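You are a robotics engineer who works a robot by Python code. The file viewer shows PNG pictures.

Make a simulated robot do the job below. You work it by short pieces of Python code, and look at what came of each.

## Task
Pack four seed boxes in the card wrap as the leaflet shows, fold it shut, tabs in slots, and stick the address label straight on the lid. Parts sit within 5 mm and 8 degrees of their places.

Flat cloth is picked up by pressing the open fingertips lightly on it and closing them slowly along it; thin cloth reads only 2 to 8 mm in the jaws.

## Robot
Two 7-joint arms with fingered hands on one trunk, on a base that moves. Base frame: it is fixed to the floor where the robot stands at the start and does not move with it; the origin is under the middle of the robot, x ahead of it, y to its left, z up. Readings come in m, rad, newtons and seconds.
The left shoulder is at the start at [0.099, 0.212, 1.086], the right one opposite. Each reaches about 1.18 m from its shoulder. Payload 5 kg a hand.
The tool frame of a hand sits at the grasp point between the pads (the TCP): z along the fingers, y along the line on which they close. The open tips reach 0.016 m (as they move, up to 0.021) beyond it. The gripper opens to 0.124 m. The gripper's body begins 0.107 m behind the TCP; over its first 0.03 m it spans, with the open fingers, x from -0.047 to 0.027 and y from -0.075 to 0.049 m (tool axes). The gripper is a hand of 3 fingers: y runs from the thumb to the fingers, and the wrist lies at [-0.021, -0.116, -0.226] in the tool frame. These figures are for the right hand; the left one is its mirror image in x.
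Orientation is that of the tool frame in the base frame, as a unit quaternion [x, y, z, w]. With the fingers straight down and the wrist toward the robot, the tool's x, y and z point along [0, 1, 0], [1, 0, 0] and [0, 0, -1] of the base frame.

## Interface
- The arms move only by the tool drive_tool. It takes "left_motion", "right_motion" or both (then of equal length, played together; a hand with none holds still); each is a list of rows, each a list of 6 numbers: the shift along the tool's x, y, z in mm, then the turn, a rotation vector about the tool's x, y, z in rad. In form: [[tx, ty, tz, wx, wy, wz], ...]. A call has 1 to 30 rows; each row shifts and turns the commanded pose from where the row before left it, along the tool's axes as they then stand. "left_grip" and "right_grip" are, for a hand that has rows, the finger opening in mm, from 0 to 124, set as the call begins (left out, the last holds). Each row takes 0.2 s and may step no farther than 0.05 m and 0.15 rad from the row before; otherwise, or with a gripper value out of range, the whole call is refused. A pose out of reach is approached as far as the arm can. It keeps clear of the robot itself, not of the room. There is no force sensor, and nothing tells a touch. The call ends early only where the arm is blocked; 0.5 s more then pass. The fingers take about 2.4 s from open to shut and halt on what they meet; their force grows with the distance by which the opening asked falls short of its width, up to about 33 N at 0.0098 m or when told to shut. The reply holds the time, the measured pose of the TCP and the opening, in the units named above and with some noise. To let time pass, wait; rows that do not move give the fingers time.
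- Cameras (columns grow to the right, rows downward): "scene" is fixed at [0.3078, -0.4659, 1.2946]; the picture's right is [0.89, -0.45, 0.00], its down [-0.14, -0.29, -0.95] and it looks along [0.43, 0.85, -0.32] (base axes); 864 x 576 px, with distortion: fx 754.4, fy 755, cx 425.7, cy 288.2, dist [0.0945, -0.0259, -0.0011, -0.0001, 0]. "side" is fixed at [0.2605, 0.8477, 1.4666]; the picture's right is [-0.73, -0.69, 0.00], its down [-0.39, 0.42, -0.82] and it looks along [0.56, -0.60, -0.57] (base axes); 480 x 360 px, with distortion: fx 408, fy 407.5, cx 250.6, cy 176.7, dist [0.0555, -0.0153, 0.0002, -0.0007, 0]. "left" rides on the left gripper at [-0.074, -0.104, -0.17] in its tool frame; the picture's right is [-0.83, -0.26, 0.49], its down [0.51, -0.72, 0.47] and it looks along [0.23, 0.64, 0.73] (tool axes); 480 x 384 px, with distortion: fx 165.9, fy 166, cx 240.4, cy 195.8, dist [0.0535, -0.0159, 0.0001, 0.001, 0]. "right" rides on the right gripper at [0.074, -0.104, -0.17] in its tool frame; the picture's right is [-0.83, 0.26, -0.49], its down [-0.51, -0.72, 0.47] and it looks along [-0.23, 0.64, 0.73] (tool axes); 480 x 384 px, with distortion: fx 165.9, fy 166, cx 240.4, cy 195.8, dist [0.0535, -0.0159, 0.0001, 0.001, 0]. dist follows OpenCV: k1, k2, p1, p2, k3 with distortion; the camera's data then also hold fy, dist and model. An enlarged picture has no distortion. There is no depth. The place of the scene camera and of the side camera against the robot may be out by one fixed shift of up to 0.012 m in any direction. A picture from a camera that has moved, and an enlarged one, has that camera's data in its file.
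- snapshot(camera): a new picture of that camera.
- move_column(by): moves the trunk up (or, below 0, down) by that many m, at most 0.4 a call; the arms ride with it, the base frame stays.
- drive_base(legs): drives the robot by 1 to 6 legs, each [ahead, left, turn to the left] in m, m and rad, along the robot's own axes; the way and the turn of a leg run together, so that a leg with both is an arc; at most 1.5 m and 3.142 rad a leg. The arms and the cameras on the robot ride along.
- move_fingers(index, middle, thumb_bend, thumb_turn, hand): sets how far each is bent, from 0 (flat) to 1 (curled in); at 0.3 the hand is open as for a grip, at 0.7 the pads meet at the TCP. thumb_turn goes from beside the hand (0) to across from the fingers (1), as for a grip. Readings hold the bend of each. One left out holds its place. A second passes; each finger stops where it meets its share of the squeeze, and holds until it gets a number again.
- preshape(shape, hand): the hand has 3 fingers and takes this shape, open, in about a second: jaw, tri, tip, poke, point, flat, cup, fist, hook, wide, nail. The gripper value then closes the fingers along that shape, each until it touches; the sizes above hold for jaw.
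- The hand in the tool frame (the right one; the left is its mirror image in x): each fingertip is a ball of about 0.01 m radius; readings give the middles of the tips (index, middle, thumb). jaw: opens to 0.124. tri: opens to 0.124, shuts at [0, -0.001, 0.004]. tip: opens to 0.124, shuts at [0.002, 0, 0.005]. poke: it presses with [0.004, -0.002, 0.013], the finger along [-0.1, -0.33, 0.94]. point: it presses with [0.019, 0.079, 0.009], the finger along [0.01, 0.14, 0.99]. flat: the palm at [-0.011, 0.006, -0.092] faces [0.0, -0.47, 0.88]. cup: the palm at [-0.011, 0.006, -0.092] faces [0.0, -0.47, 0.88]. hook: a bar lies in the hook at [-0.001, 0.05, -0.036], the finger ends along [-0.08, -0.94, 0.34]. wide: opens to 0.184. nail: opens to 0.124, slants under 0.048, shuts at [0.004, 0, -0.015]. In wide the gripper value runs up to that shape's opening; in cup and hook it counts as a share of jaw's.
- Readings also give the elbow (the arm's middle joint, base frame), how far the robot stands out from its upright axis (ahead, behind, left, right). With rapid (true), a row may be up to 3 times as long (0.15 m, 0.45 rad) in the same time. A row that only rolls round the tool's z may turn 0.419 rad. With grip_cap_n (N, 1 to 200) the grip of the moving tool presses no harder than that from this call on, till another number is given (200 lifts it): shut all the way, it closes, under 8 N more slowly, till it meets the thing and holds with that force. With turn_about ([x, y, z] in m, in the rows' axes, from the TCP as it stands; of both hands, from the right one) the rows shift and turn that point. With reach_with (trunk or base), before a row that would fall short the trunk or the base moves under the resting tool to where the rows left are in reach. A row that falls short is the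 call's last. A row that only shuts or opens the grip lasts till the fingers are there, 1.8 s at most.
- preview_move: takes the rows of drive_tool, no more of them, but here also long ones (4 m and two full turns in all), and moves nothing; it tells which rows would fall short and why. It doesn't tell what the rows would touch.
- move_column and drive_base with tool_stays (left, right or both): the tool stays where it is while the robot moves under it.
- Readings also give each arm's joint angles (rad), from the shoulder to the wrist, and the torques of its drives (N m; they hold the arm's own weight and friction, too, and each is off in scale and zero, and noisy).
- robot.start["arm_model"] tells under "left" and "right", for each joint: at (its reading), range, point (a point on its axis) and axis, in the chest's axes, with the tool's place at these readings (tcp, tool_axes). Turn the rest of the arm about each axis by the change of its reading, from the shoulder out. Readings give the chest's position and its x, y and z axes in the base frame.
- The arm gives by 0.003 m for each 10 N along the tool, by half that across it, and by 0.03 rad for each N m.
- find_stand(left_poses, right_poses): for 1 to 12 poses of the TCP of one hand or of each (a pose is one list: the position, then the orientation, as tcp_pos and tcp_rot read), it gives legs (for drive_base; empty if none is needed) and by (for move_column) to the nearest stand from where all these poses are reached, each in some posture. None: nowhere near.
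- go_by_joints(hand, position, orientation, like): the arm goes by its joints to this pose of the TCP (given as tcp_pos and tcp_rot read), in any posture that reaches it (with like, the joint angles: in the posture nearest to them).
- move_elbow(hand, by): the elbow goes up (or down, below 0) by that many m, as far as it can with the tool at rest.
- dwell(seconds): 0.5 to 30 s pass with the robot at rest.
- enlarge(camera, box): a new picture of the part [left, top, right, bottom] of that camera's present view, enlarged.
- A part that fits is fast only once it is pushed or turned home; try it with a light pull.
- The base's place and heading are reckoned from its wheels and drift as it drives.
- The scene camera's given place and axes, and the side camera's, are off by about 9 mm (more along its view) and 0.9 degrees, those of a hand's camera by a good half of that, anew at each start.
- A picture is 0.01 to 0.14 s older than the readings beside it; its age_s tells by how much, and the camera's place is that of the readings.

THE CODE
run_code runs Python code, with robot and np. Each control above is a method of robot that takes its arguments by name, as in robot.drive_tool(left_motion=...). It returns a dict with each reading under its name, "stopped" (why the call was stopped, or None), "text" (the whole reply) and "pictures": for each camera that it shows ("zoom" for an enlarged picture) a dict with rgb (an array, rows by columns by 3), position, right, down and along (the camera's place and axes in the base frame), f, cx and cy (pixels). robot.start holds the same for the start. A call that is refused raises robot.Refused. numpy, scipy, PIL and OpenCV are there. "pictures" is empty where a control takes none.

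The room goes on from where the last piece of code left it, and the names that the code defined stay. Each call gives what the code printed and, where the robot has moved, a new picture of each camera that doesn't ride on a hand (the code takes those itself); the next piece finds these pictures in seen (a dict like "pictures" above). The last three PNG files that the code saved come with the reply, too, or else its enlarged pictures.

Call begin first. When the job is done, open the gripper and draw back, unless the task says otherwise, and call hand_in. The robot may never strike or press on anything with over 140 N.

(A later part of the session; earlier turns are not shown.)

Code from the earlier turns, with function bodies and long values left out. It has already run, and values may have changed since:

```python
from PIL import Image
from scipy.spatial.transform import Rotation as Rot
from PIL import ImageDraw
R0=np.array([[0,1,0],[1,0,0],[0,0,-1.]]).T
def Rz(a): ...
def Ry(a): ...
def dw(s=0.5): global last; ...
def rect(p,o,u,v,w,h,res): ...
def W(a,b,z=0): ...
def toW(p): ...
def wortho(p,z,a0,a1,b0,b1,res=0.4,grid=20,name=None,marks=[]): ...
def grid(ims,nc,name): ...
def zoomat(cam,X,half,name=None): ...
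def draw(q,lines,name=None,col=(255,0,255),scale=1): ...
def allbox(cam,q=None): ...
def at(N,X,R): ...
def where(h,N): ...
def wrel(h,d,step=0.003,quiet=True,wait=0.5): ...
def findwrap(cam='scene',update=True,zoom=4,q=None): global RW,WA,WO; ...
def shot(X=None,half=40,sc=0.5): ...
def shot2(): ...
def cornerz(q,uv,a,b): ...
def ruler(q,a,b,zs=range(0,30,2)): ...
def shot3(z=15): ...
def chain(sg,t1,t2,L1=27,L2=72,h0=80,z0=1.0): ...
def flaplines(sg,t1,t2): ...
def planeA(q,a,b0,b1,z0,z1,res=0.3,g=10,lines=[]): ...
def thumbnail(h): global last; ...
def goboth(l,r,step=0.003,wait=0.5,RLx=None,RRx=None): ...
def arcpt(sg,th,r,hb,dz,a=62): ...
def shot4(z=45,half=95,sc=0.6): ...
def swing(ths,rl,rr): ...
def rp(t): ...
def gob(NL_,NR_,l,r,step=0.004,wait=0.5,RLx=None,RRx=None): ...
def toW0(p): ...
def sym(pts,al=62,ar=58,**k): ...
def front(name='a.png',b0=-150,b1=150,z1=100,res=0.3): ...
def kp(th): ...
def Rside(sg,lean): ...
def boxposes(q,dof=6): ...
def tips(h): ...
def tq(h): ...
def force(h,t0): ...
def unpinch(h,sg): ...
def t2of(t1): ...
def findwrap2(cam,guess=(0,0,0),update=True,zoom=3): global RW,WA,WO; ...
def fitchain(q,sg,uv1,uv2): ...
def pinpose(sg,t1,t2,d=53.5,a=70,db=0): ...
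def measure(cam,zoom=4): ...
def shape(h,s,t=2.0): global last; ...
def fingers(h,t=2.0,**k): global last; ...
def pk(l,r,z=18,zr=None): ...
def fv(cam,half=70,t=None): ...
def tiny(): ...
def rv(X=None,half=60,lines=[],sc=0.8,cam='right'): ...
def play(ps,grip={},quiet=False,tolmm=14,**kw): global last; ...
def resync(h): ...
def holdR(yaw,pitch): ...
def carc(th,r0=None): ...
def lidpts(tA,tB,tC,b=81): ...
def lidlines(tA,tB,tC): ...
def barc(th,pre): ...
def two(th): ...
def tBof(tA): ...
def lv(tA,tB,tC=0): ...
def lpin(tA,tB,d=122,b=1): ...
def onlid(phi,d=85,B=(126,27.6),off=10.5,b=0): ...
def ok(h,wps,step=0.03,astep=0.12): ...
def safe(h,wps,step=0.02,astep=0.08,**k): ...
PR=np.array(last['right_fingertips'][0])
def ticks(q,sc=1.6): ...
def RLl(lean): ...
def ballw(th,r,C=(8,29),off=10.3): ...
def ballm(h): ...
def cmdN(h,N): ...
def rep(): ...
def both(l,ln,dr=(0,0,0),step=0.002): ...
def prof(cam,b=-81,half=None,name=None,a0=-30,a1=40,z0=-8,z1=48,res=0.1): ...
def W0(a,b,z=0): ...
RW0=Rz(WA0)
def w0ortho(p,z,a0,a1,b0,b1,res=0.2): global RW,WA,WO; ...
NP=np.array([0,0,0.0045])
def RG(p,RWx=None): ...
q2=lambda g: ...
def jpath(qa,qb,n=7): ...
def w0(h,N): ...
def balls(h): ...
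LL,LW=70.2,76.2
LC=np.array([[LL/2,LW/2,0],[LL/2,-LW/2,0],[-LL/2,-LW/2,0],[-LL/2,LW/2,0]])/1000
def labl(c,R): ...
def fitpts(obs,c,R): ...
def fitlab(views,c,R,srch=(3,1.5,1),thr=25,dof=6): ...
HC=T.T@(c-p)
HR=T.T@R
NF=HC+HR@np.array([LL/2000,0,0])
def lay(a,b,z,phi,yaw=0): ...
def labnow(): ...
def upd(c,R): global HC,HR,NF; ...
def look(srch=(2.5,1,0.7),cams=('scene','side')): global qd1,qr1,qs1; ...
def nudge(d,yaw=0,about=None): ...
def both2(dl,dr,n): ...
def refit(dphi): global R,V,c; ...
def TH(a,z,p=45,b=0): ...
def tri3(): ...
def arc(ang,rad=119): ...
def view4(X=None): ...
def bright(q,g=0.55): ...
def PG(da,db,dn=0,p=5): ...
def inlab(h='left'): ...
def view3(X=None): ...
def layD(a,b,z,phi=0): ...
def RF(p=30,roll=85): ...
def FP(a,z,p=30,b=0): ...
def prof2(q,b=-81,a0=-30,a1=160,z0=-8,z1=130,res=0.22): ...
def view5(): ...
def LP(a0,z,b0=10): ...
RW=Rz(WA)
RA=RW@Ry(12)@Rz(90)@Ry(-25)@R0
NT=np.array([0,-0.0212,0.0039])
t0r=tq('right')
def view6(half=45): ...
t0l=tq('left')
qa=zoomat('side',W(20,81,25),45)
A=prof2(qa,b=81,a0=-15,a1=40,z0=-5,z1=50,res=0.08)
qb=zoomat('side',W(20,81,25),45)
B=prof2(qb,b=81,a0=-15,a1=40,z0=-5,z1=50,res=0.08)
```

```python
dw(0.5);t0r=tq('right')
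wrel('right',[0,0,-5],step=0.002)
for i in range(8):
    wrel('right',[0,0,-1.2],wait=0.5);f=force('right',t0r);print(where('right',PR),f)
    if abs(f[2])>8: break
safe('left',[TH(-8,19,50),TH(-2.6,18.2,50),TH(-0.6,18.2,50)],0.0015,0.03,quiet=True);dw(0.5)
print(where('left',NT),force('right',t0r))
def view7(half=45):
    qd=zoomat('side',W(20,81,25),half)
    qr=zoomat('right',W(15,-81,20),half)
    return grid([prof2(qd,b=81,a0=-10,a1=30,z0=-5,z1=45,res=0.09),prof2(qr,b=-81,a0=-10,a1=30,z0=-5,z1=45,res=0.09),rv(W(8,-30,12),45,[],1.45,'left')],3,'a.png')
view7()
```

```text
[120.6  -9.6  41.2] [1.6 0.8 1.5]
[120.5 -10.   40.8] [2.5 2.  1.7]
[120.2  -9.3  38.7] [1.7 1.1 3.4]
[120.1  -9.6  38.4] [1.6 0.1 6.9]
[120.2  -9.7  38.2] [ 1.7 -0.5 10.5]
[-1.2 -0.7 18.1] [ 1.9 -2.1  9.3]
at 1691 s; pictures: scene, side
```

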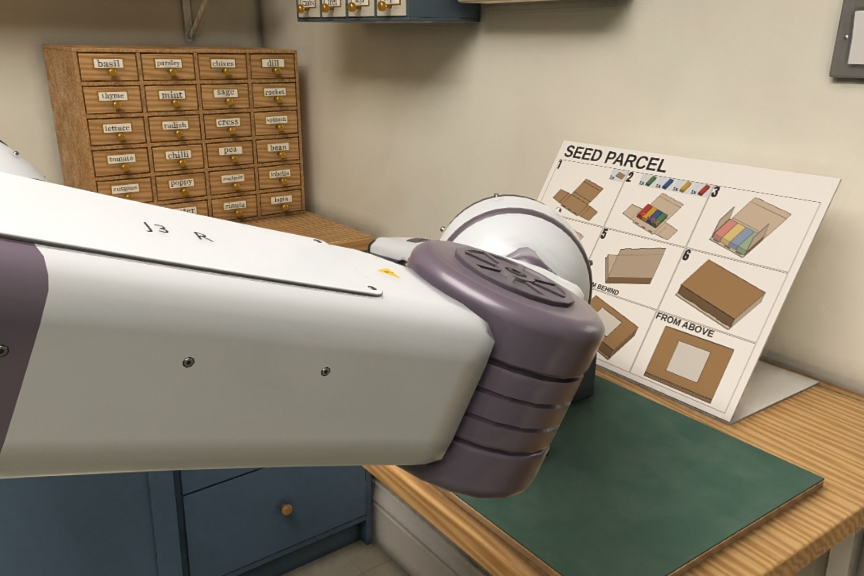

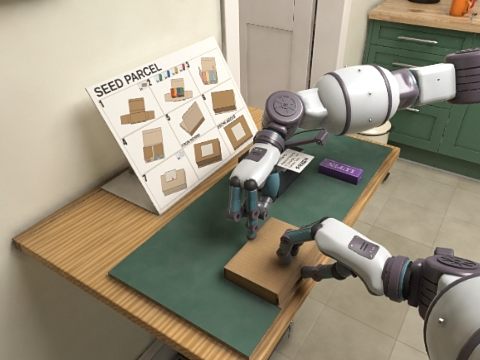

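```python
import os
print(os.getcwd(), [(f,os.path.getmtime(f)) for f in os.listdir('.') if f.endswith('.png')][:10])
view6()
```

```text
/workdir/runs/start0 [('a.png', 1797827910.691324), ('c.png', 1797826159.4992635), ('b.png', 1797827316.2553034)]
at 1691 s; pictures: a.png
```

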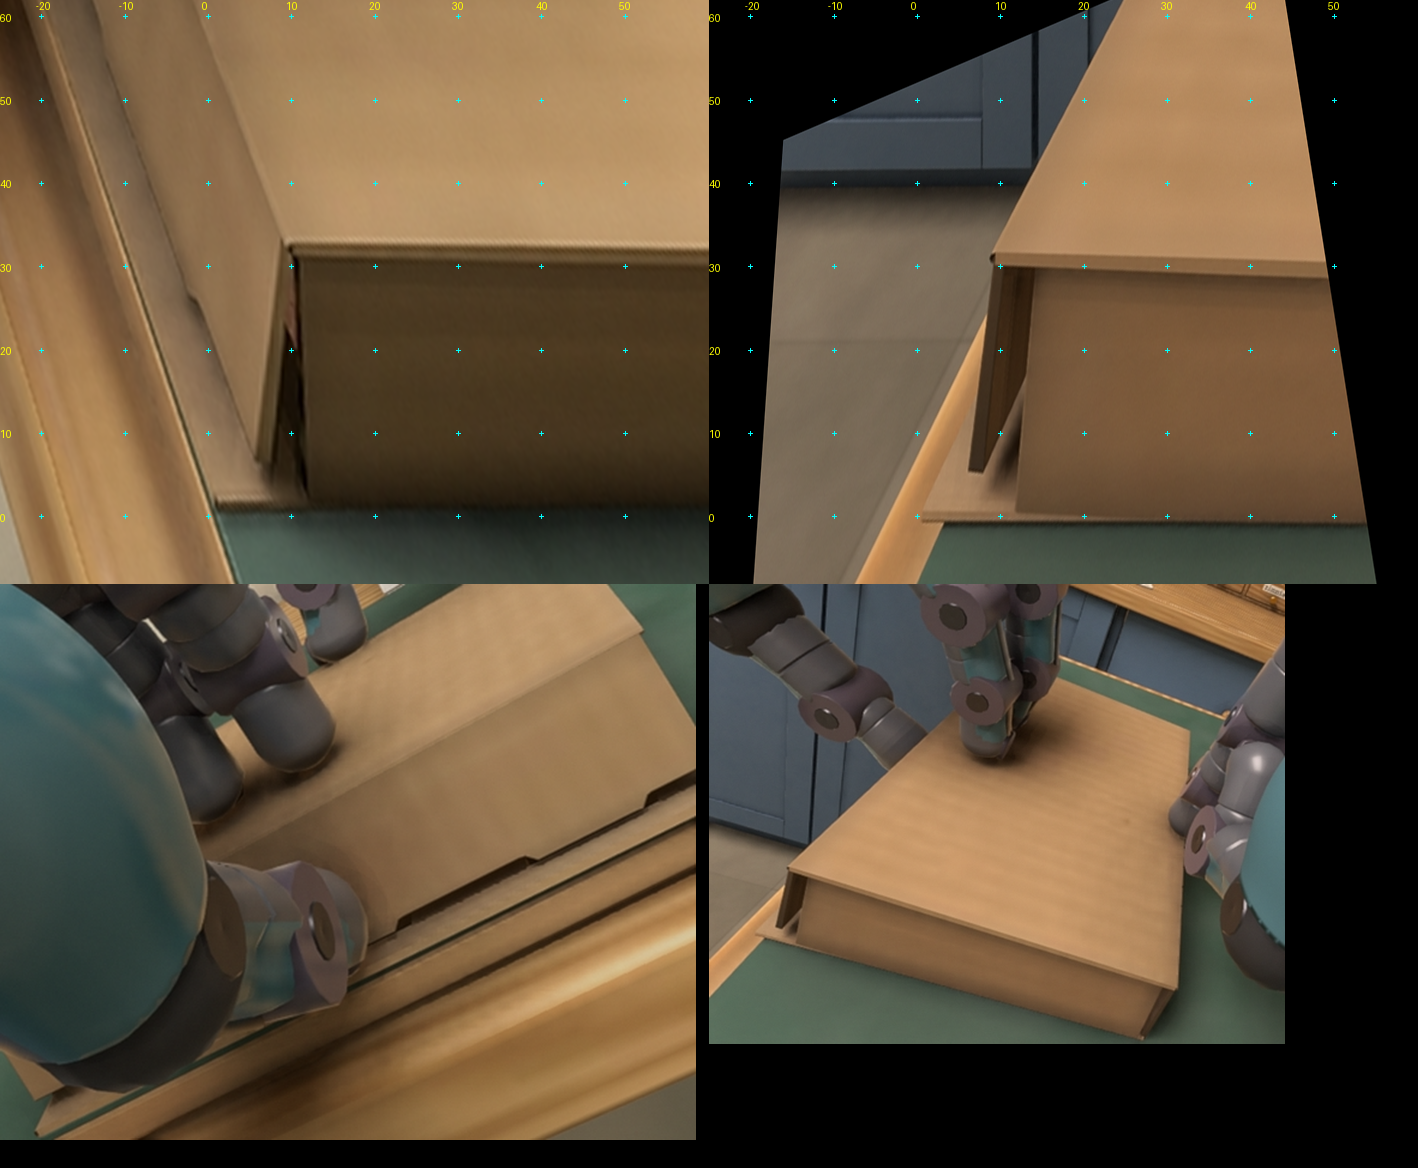

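```python
def view7(half=45):
    qd=zoomat('side',W(20,81,25),half)
    qr=zoomat('right',W(15,-81,20),half)
    grid([prof2(qd,b=81,a0=-10,a1=35,z0=-5,z1=45,res=0.09),prof2(qr,b=-81,a0=-10,a1=35,z0=-5,z1=45,res=0.09),rv(W(8,-30,12),40,[],1.1,'left')],3,'a.png')
safe('left',[TH(0.6,18.2,50)],0.0006,0.03,quiet=True);dw(0.5)
print(where('left',NT),force('right',t0r))
view7()
```

```text
[-0.6 -2.2 18.3] [ 2.3 -2.7  9.4]
at 1692 s; pictures: scene, side, a.png
```

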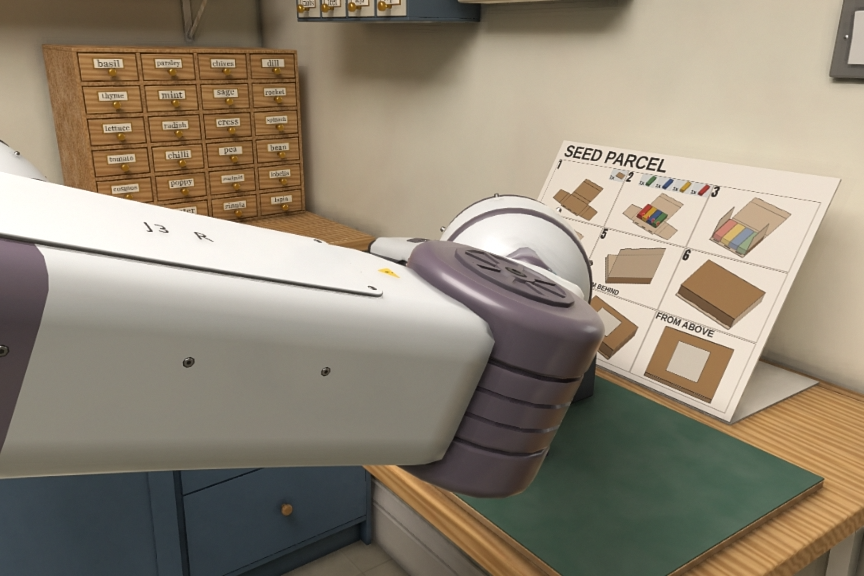

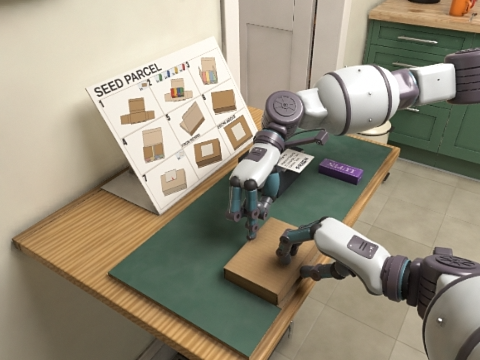

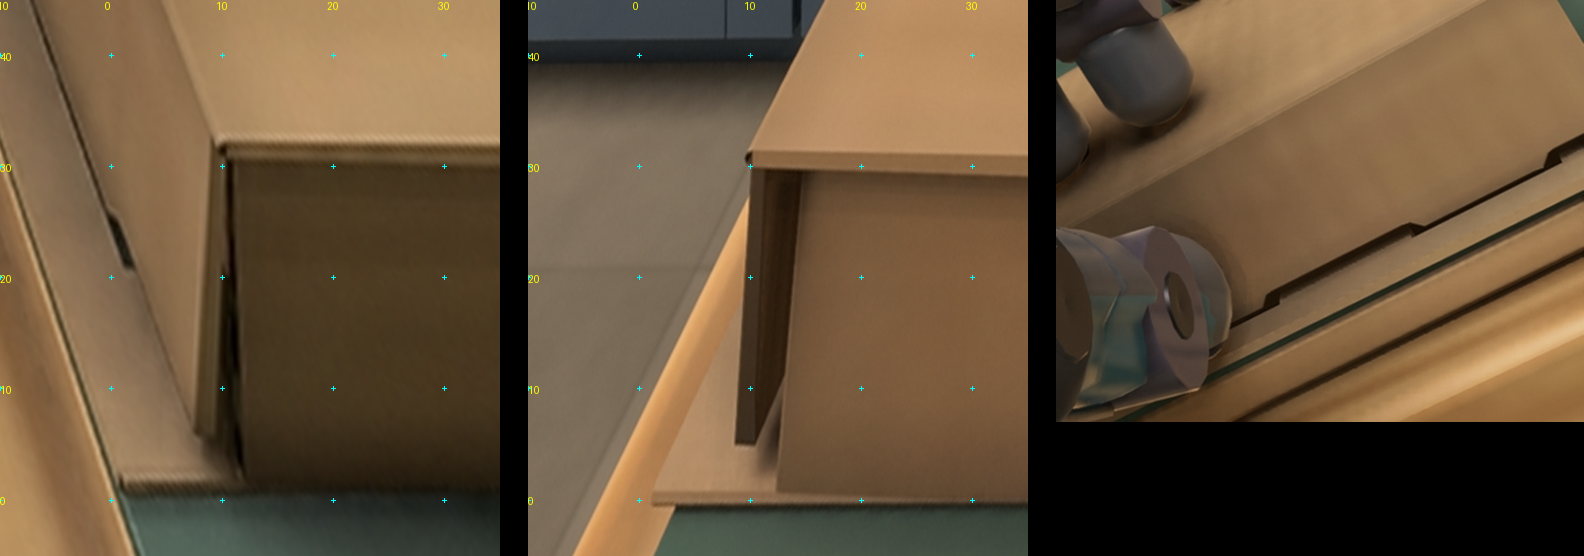

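```python
t0l=tq('left')
safe('left',[TH(0.9,17.2,50),TH(0.9,15,50),TH(0.2,13.5,50)],0.001,0.03,quiet=True);dw(0.6)
print(where('left',NT),force('right',t0r),force('left',t0l))
safe('left',[TH(-8,14.5,50),TH(-16,14.5,50)],0.001,0.03,quiet=True);dw(0.6)
print(where('left',NT),[toW(b[0]).round(1) for b in balls('left')],force('right',t0r),force('left',t0l))
view7()
```

```text
[-0.8 -1.3 15.1] [ 2.3 -1.4  9.4] [ 3.4 -2.8  3.7]
[-15.7   0.5  14.7] [array([16.5, -6.9, 40.4]), array([16.3, 15.4, 40.2]), array([-16. ,  -0.9,  15.1])] [ 1.7 -0.9  9.5] [ 7.4 -0.1  4.9]
at 1699 s; pictures: scene, side, a.png
```

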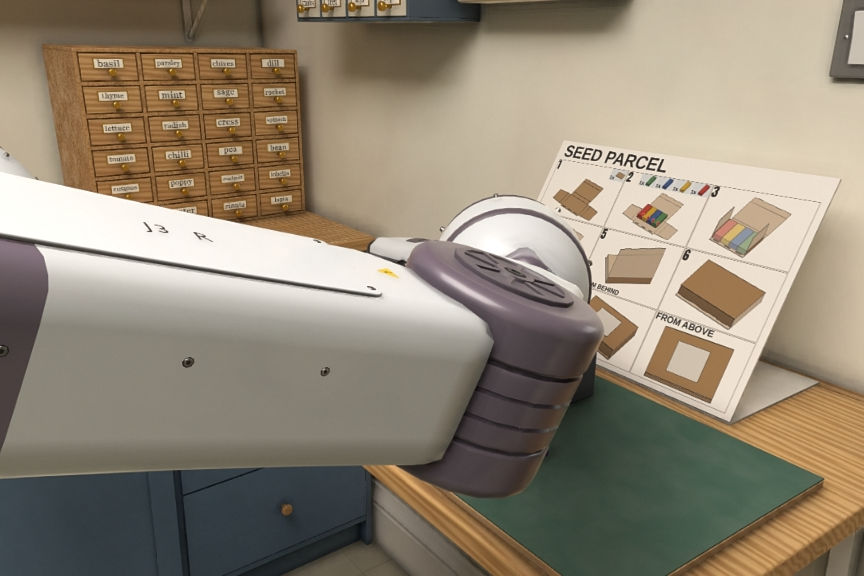

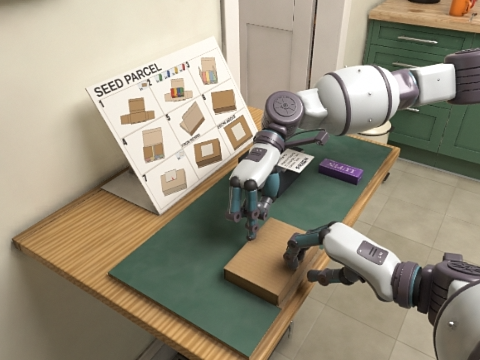

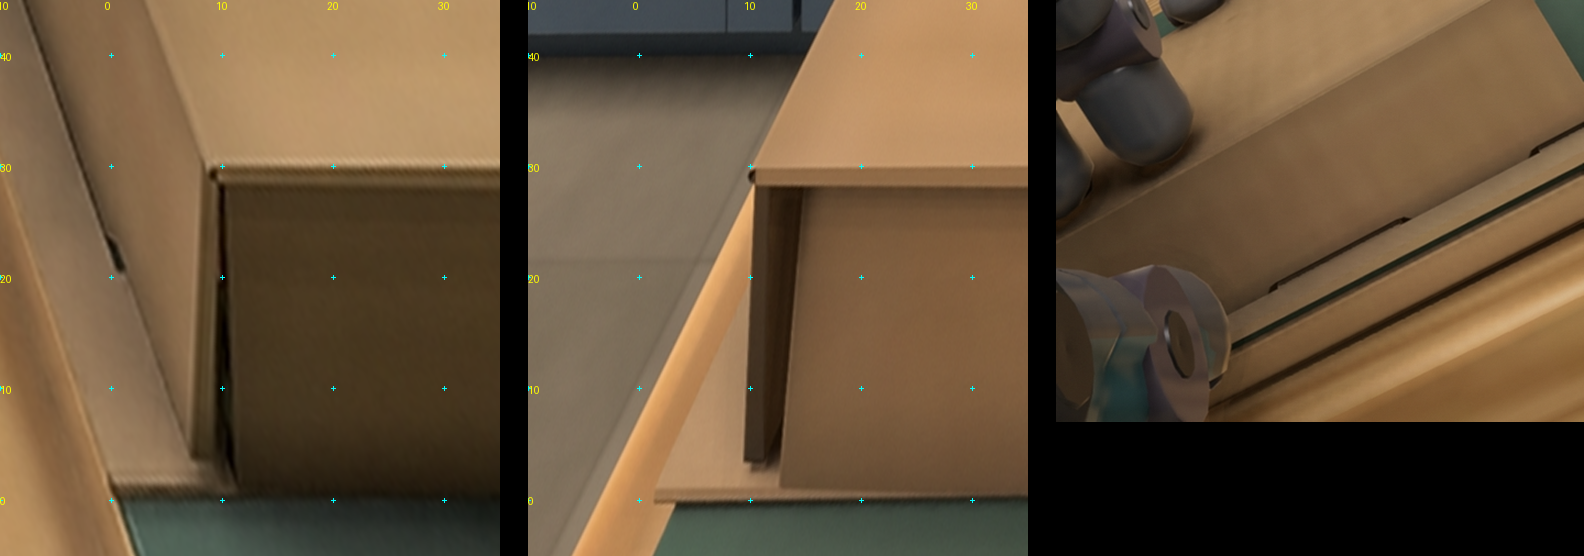

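```python
for i in range(6):
    wrel('left',[0.2,0,-1.2],wait=0.5);f=force('left',t0l);print(where('left',NT),f,[toW(b[0]).round(1) for b in balls('left')][:2])
    if f[2]>13: break
view7()
```

```text
[-15.6   0.3  14.5] [ 7.3 -0.1  4.8] [array([16.5, -7.1, 40.2]), array([16.4, 16.7, 39.9])]
[-16.2  -0.   14.4] [ 8.8 -1.8  7.5] [array([15.8, -7.6, 40.2]), array([15.6, 15.9, 40.7])]
[-15.5  -0.   14. ] [ 7.   0.1 10.7] [array([16.4, -7.5, 39.9]), array([16.2, 16. , 40.5])]
[-15.5   0.6  14. ] [ 5.2  0.9 12.6] [array([16.4, -6.9, 39.9]), array([17.1, 16.2, 41.1])]
[-15.2   0.5  14.4] [ 3.7  2.7 17.1] [array([16.6, -7.1, 40.4]), array([16.2, 15.3, 41.1])]
at 1704 s; pictures: scene, side, a.png
```

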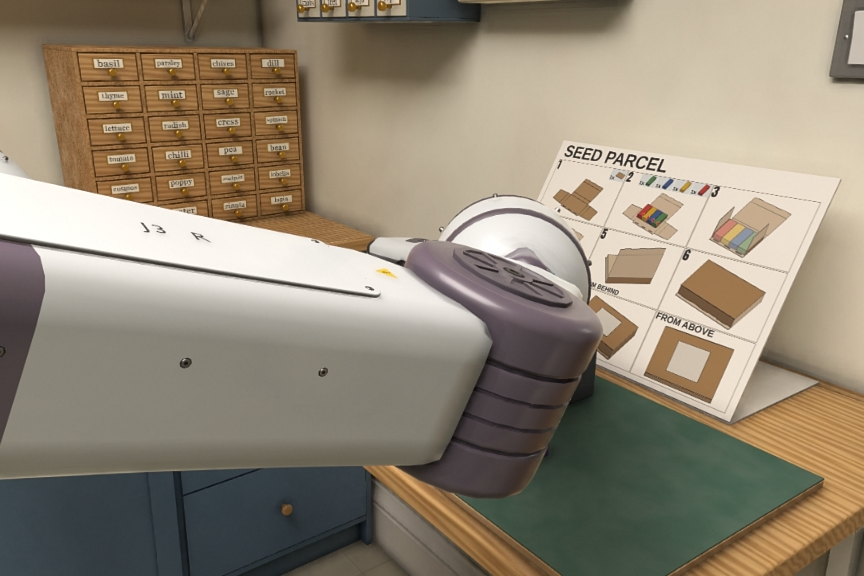

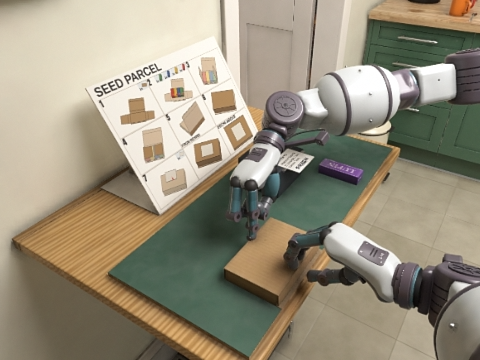

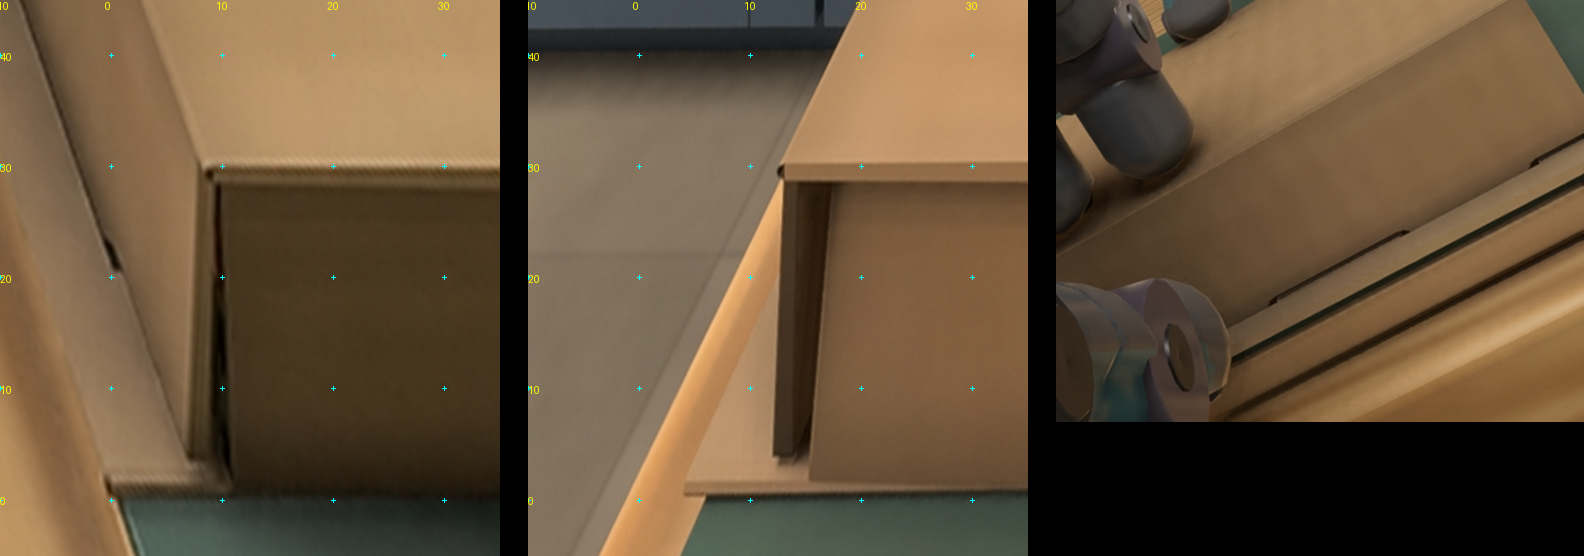

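```python
dw(30)
wrel('right',[0,0,11],step=0.002);print(where('right',PR),force('right',t0r))
ims=[]
def sd(): return prof2(zoomat('side',W(20,81,25),45),b=81,a0=-5,a1=25,z0=-3,z1=40,res=0.1)
ims.append(sd())
for i in range(4):
    wrel('left',[0,0,[4,2,2,2][i]],step=0.001,wait=1.5);print(where('left',NT),force('left',t0l));ims.append(sd())
grid(ims,5,'a.png')
```

```text
[119.9  -7.9  44.4] [ 1.1  1.3 -0.5]
[-14.5  -1.3  15.8] [ 7.2 -4.3  9.5]
[-15.4  -0.3  15.7] [ 7.9 -4.   4.2]
[-16.3  -0.4  16.9] [ 5.8 -1.4  2.6]
[-17.4  -0.3  19.6] [ 6.5 -1.7 -1.1]
at 1747 s; pictures: scene, side, a.png
```

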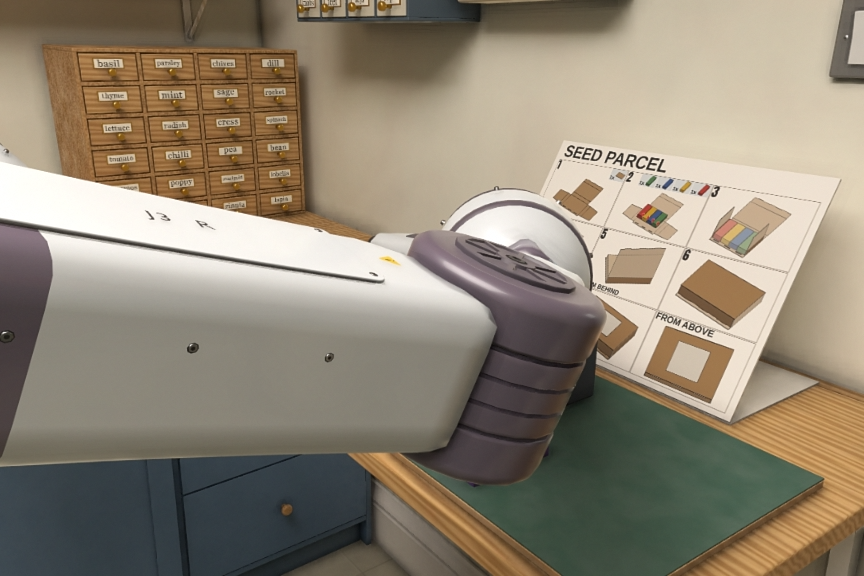

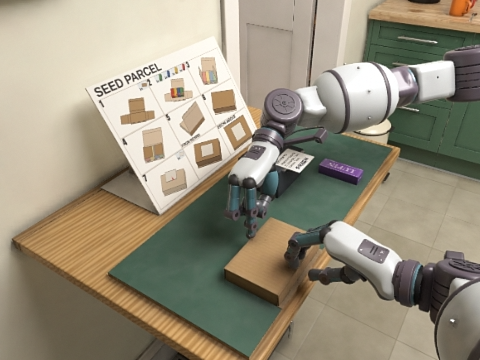

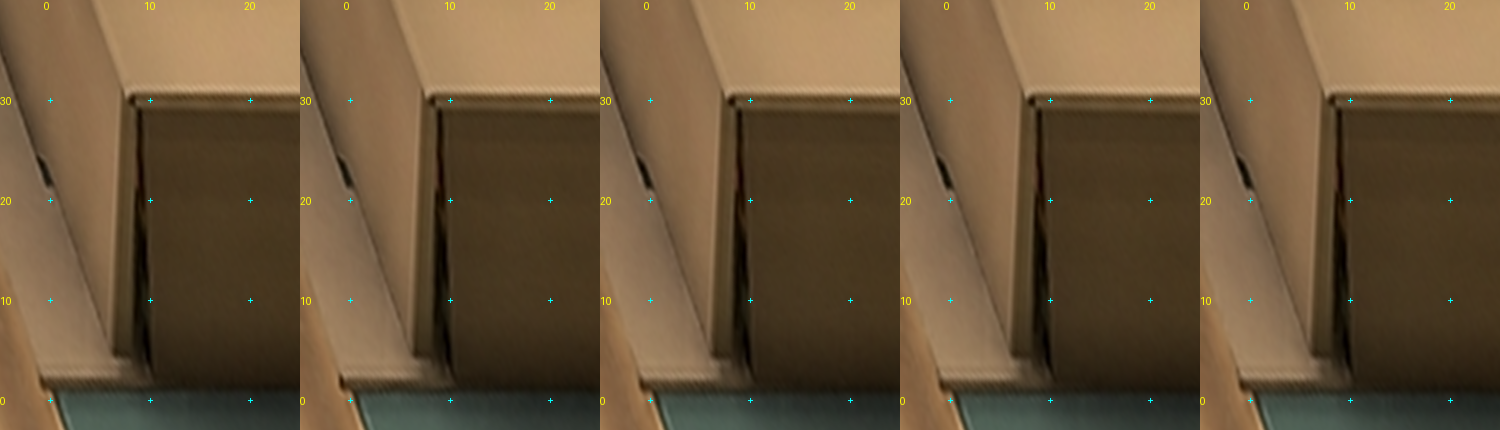

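```python
wrel('left',[0,0,5],step=0.001,wait=1);ims=[sd()]
for i in range(3):
    dw(20);ims.append(sd())
print(where('left',NT))
grid(ims,4,'a.png')
```

```text
[-16.    1.   21.2]
at 1809 s; pictures: scene, side, a.png
```

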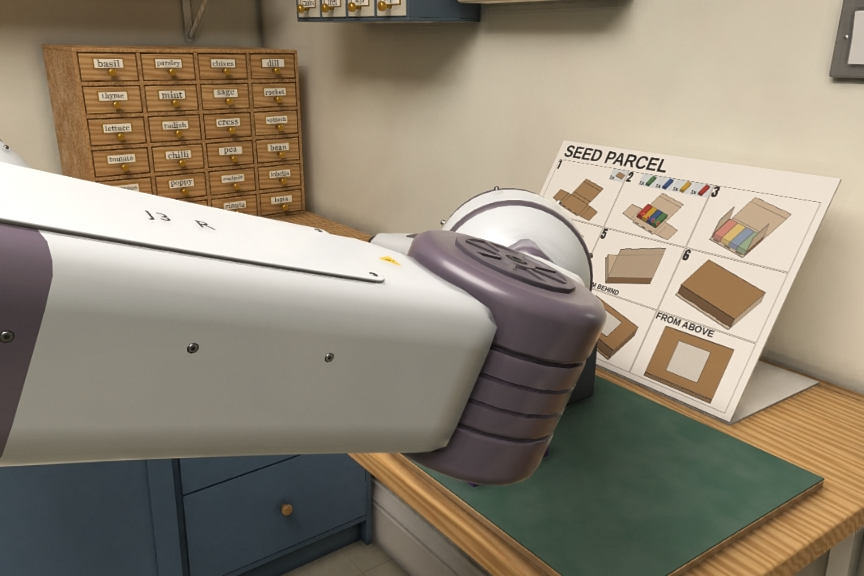

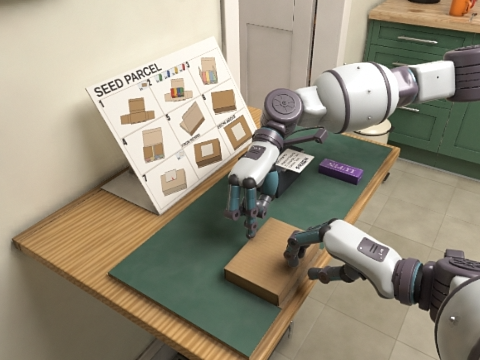

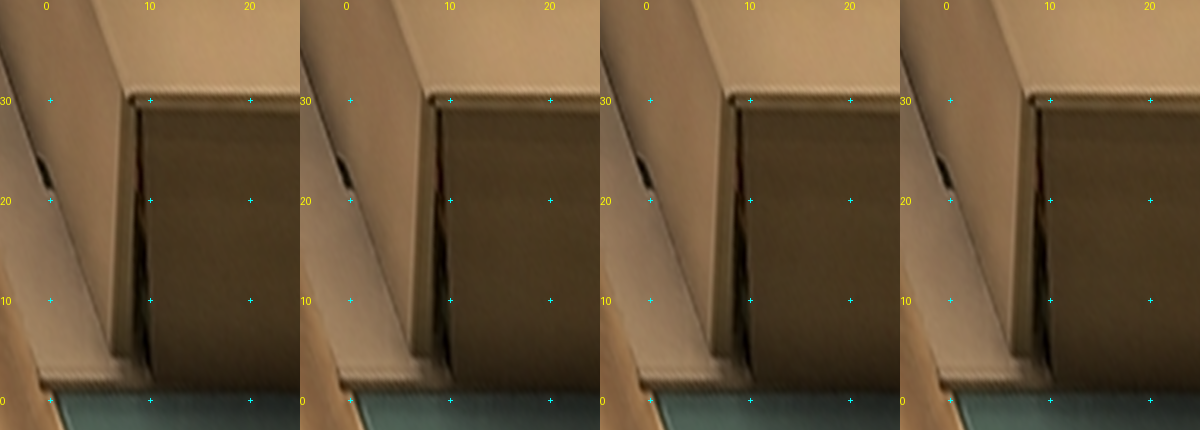

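```python
safe('right',[at(PR,W(135,-12,80),RA),at(PR,W(160,-20,130),RA),at(PR,W(150,-130,220),RW@Rz(75)@Ry(-15)@R0),(np.array([0.66,-0.1,1.22]),Rz(30)@R0),(np.array([0.62,-0.37,1.2]),Rz(10)@R0)],0.025,0.1,quiet=True)
resync('right')
safe('left',[TH(-22,45,50),TH(-40,70,35)],0.008,0.05,quiet=True);dw(0.6)
grid([prof('scene'),rv(W(8,0,15),85,[],1.5,'left')],2,'a.png')
```

```text
resync right [-1.3  1.6  1.3]
at 1822 s; pictures: scene, side, a.png
```

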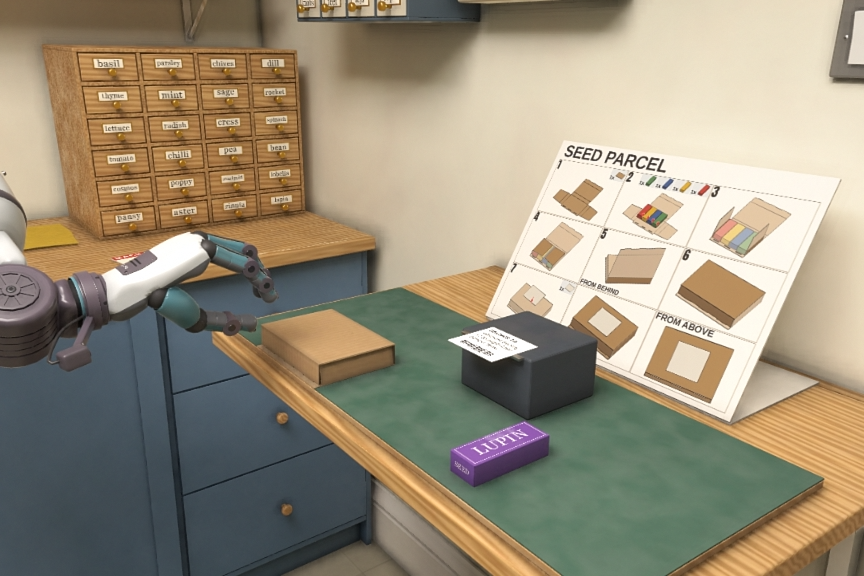

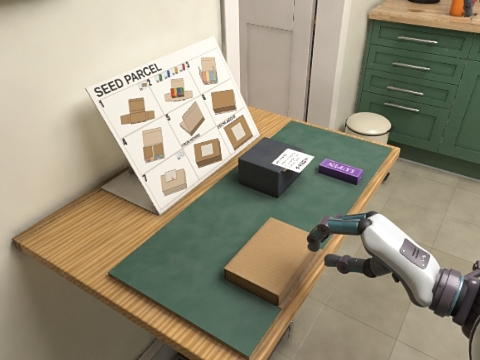

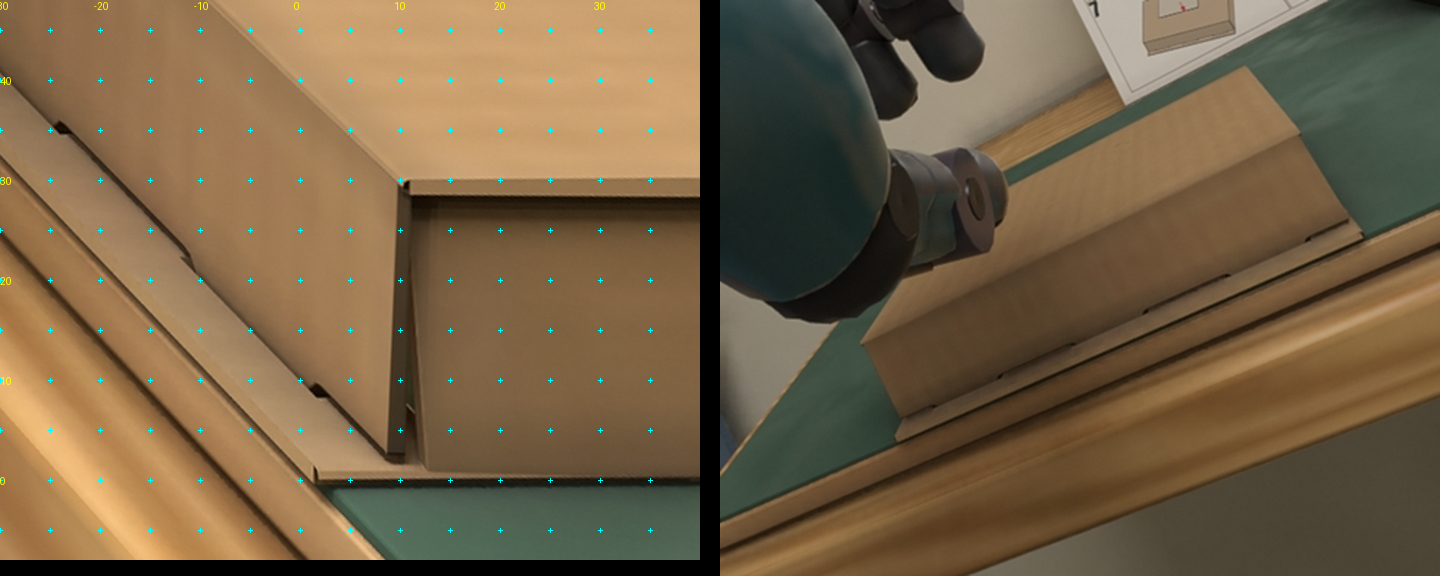

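```python
print(LL,LW,LC,NP,NF,HC,HR)
qs=zoomat('scene',W(62,0,30),120);qd=zoomat('side',W(62,0,30),75)
grid([wortho(qs,30.2,-5,130,-95,95,0.25,True),wortho(qd,30.2,-5,130,-95,95,0.25,True)],2,'a.png')
```

```text
70.2 76.2 [[ 0.0351  0.0381  0.    ]
 [ 0.0351 -0.0381  0.    ]
 [-0.0351 -0.0381  0.    ]
 [-0.0351  0.0381  0.    ]] [0.     0.     0.0045] [-0.0133 -0.0028  0.0564] [-0.0133 -0.001   0.0214] [[ 0.002   0.9996  0.027 ]
 [-0.0512 -0.0268  0.9983]
 [ 0.9987 -0.0034  0.0511]]
at 1822 s; pictures: a.png
```

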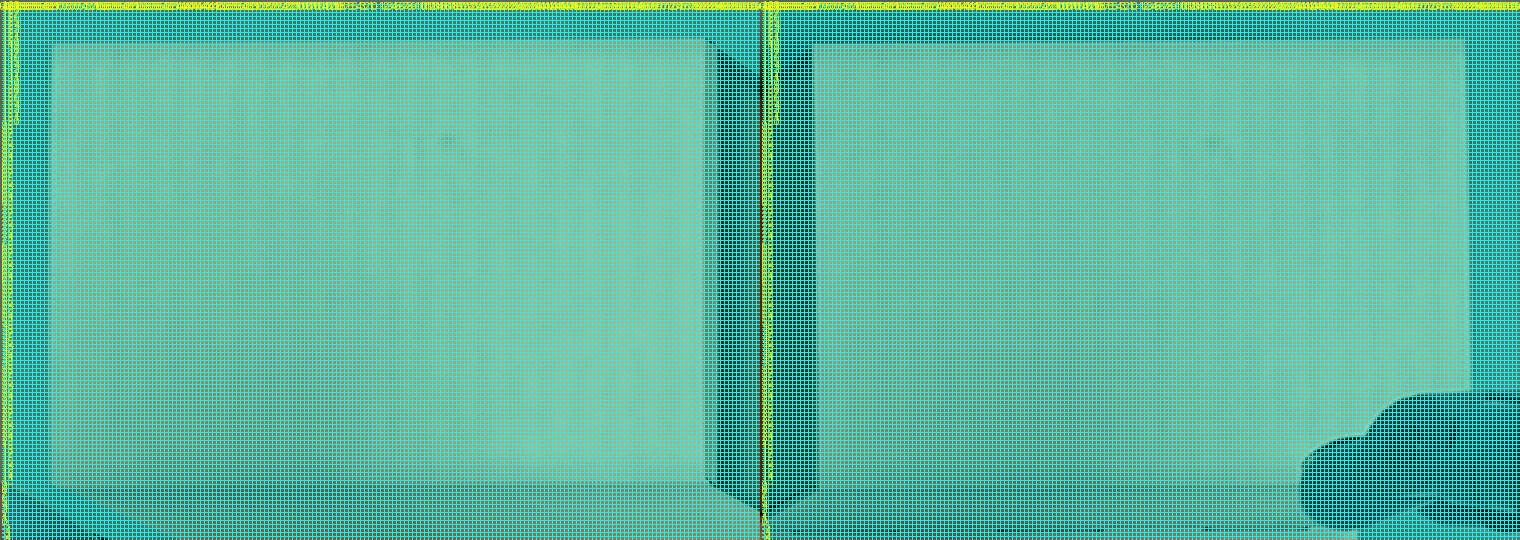

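```python
grid([wortho(qs,30.2,-5,130,-95,95,0.25,20),wortho(qd,30.2,-5,130,-95,95,0.25,20)],2,'a.png')
```

```text
at 1822 s; pictures: a.png
```

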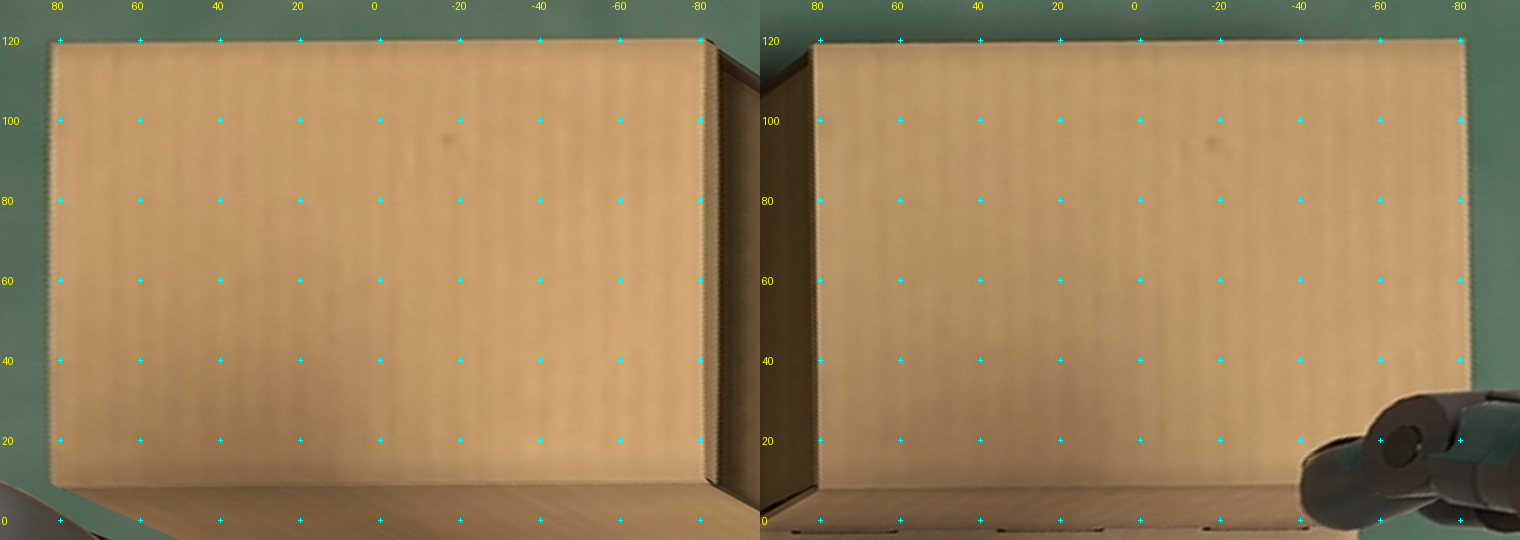

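```python
B_=balls('left');X=B_[2][0]
q1=zoomat('scene',X,28);q2=zoomat('scene',(B_[0][0]+B_[1][0])/2,32)
xw=toW(X);print(xw,[toW(b[0]) for b in B_])
def profc(q,xw,h=26,res=0.07):
    im=rect(q,W(xw[0]-h,xw[1],xw[2]+h),RW[:,0],np.array([0,0,-1.]),2*h/1000,2*h/1000,res/1000);I=Image.fromarray(im);d=ImageDraw.Draw(I)
    for x in range(-25,26,5):
        for z in range(-25,26,5):
            c_=(x+h)/res;r=(h-z)/res;d.line([(c_-2,r),(c_+2,r)],fill=(0,255,255));d.line([(c_,r-2),(c_,r+2)],fill=(0,255,255))
    d.ellipse([(h-10)/res,(h-10)/res,(h+10)/res,(h+10)/res],outline=(255,0,255))
    return I
grid([draw(q1,[],scale=0.9),draw(q2,[],scale=0.9)],2,'a.png')
print(robot.start['text'][:1500])
```

```text
[-42.7804  -1.8124  70.6427] [array([-17.6564,  -7.7051, 103.247 ]), array([-17.7981,  14.9939, 102.7222]), array([-42.7804,  -1.8124,  70.6427])]
time: 0.0
left_tcp_pos: [0.5132, 0.433, 1.1386]
left_tcp_rot: [0.707, 0.707, 0.0, 0.0]
left_gripper_width: 0.1237
left_shape: jaw
left_bend: [0.3, 0.3, 0.3, 0.97]
left_fingertips: [[-0.0089, 0.0707, 0.004], [0.0165, 0.0711, 0.0043], [-0.0003, -0.0718, 0.0028]]
left_joint angles: [0.752, 1.557, 0.635, 2.22, 1.628, -1.667, 0.644]
left_joint torques: [15.49, 32.33, 15.46, -8.38, -0.99, 1.14, -0.51]
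left_elbow: [0.1273, 0.6905, 1.1037]
right_tcp_pos: [0.6839, -0.1096, 1.2153]
right_tcp_rot: [0.707, 0.707, 0.0, 0.0]
right_gripper_width: 0.1236
right_shape: jaw
right_bend: [0.3, 0.3, 0.3, 0.97]
right_fingertips: [[0.0092, 0.0707, 0.0041], [-0.0155, 0.0719, 0.0051], [0.0, -0.0724, 0.0028]]
right_joint angles: [2.346, 0.625, -0.913, 1.899, -1.873, 2.005, -2.07]
right_joint torques: [27.97, -2.66, 21.94, -3.77, -0.65, -1.0, 0.12]
right_elbow: [0.4957, -0.4688, 1.1649]
trunk travel left (down, up): [-0.275, 0.288]
robot x, y, heading: [0.0009, 0.0045, -0.001]
stands out: [0.781, 0.297, 0.771, 0.561]
chest position: [0.0841, 0.0003, 1.0978]
chest axes: [[0.8074, 0.0, -0.59], [0.0, 1.0, 0.0], [0.59, 0.0, 0.8074]]
at 1822 s; pictures: a.png
```

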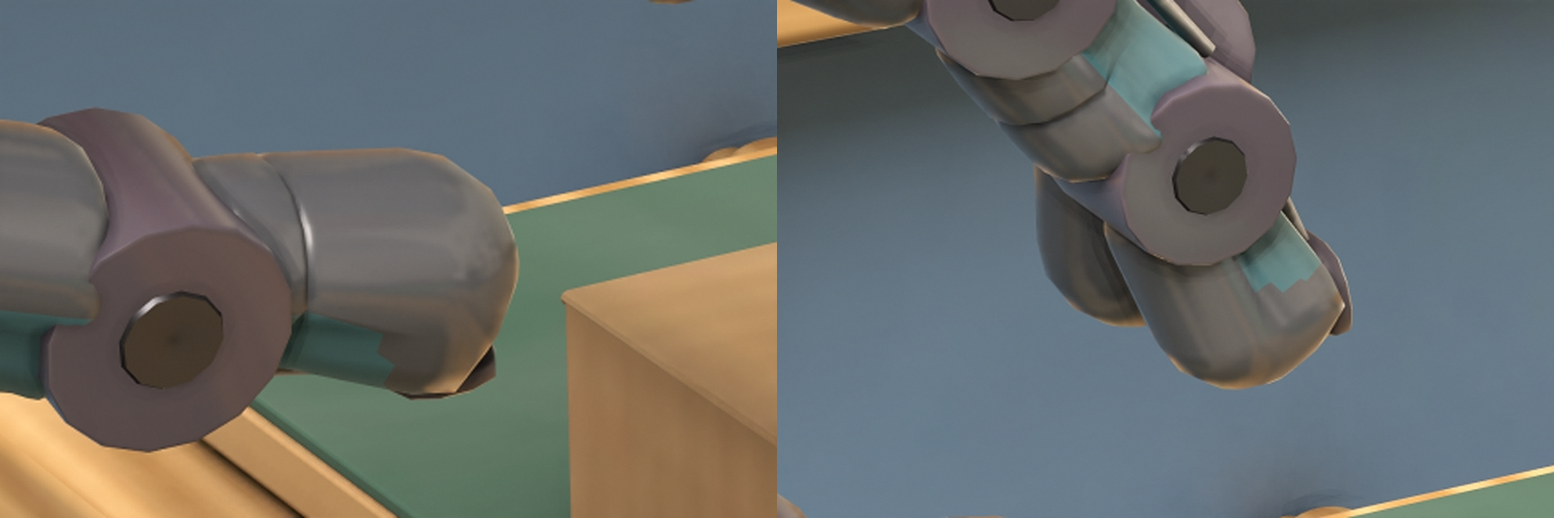

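```python
def simdrop(mut,mul,vt,r=0.010,hc=0.0107,L=0.0702,psi0=25):
    m=1.;I=m*L*L/12;g=9.81;dt=2e-5;k=2e6;cdm=1200
    # far edge at x=0; near edge at -L cos(phi)
    p=np.radians(psi0);h=hc+r*np.cos(p);phi=np.arcsin(h/L);xn=-L*np.cos(phi);xc=xn-r*np.sin(p)
    x,z=xn/2,h/2;vx=vz=w=0;t=0;st=[0,0]
    while t<3:
        c_,s_=np.cos(phi),np.sin(phi)
        Fx,Fz,M=0,-m*g,0
        # far
        px,pz=x+L/2*c_,z-L/2*s_;ux,uz=vx-L/2*s_*w,vz-L/2*c_*w
        if pz<0:
            N=max(0,-k*pz-cdm*uz);st[0]+=ux*dt;f=-k*st[0]-cdm*ux
            if abs(f)>mul*N: f=np.sign(f)*mul*N;st[0]=-f/k
            Fx+=f;Fz+=N;M+=f*(-L/2*s_)+N*(-L/2*c_)
        qx,qz=x-L/2*c_,z+L/2*s_;ux,uz=vx+L/2*s_*w,vz+L/2*c_*w
        v=-vt if t>0.02 else 0;xc+=v*dt
        dx,dz=qx-xc,qz-hc;d=(dx*dx+dz*dz)**.5
        if d<r:
            nx,nz=dx/d,dz/d;un=(ux-v)*nx+uz*nz;ut=(ux-v)*nz-uz*nx
            N=max(0,k*(r-d)-cdm*un);st[1]+=ut*dt;f=-k*st[1]-cdm*ut
            if abs(f)>mut*N: f=np.sign(f)*mut*N;st[1]=-f/k
            fx,fz=N*nx+f*nz,N*nz-f*nx;Fx+=fx;Fz+=fz;M+=fx*(L/2*s_)+fz*(L/2*c_)
        if qz<0: return round(px*1000,1),round(-uz,2),round(vx,3),round(px*1000+np.sign(vx)*max(0,abs(vx)-mul*abs(vz))**2/(2*mul*g)*1000,1)
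        vx+=Fx*dt;vz+=Fz*dt;w+=M/I*dt;x+=vx*dt;z+=vz*dt;phi+=w*dt;t+=dt
for mut,mul in [(0.4,0.4),(0.6,0.4),(1,0.4),(1,0.6),(0.6,0.6),(1,1),(0.4,0.2)]:
    print(mut,mul,[(vt,tuple(float(u) for u in simdrop(mut,mul,vt))) for vt in (0.005,0.02,0.06,0.15)])
```

```text
0.4 0.4 [(0.005, (4.4, 0.64, 0.024, 4.4)), (0.02, (3.0, 0.64, 0.01, 3.0)), (0.06, (1.1, 0.65, -0.009, 1.1)), (0.15, (0.1, 0.7, -0.016, 0.1))]
0.6 0.4 [(0.005, (2.9, 0.62, 0.007, 2.9)), (0.02, (1.7, 0.62, -0.003, 1.7)), (0.06, (0.4, 0.64, -0.011, 0.4)), (0.15, (-0.0, 0.7, -0.016, -0.0))]
Traceback (most recent call last):
  File "code234", line 26, in <module>
    print(mut,mul,[(vt,tuple(float(u) for u in simdrop(mut,mul,vt))) for vt in (0.005,0.02,0.06,0.15)])
                                               ~~~~~~~^^^^^^^^^^^^
TypeError: 'NoneType' object is not iterable
at 1822 s; pictures: none, as the robot has not moved
```

```python
c0=W0(143,-226.2,75.2)
V=[zoomat('scene',c0,70),zoomat('side',c0,60)]
c,R=fitlab(V,c0,RW0.copy(),srch=(4,2,1,0.7))
print('W0',toW0(c).round(1),Rot.from_matrix(RW0.T@R).as_euler('ZYX',degrees=True).round(2))
wps=[at(NP,W0(-10,-40,105),RG(22)),at(NP,W0(30,-150,100),RG(12)),at(NP,W0(60,-226,85),RG(8)),at(NP,W0(85,-226,76),RG(8))]
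print(ok('left',wps,0.02,0.08))
grid([draw(V[0],labl(c,R),scale=0.8),draw(V[1],labl(c,R),scale=1.3)],2,'a.png')
```

```text
label W [ 152.6 -233.9   75.1] yaw/pitch/roll [ 0.86 -0.15  0.07] Counter({0: 96, 1: 96}) med 0.04
W0 [ 143.  -226.3   75.1] [ 0.41 -0.15  0.07]
every row is in reach
at 1822 s; pictures: scene, side, a.png
```

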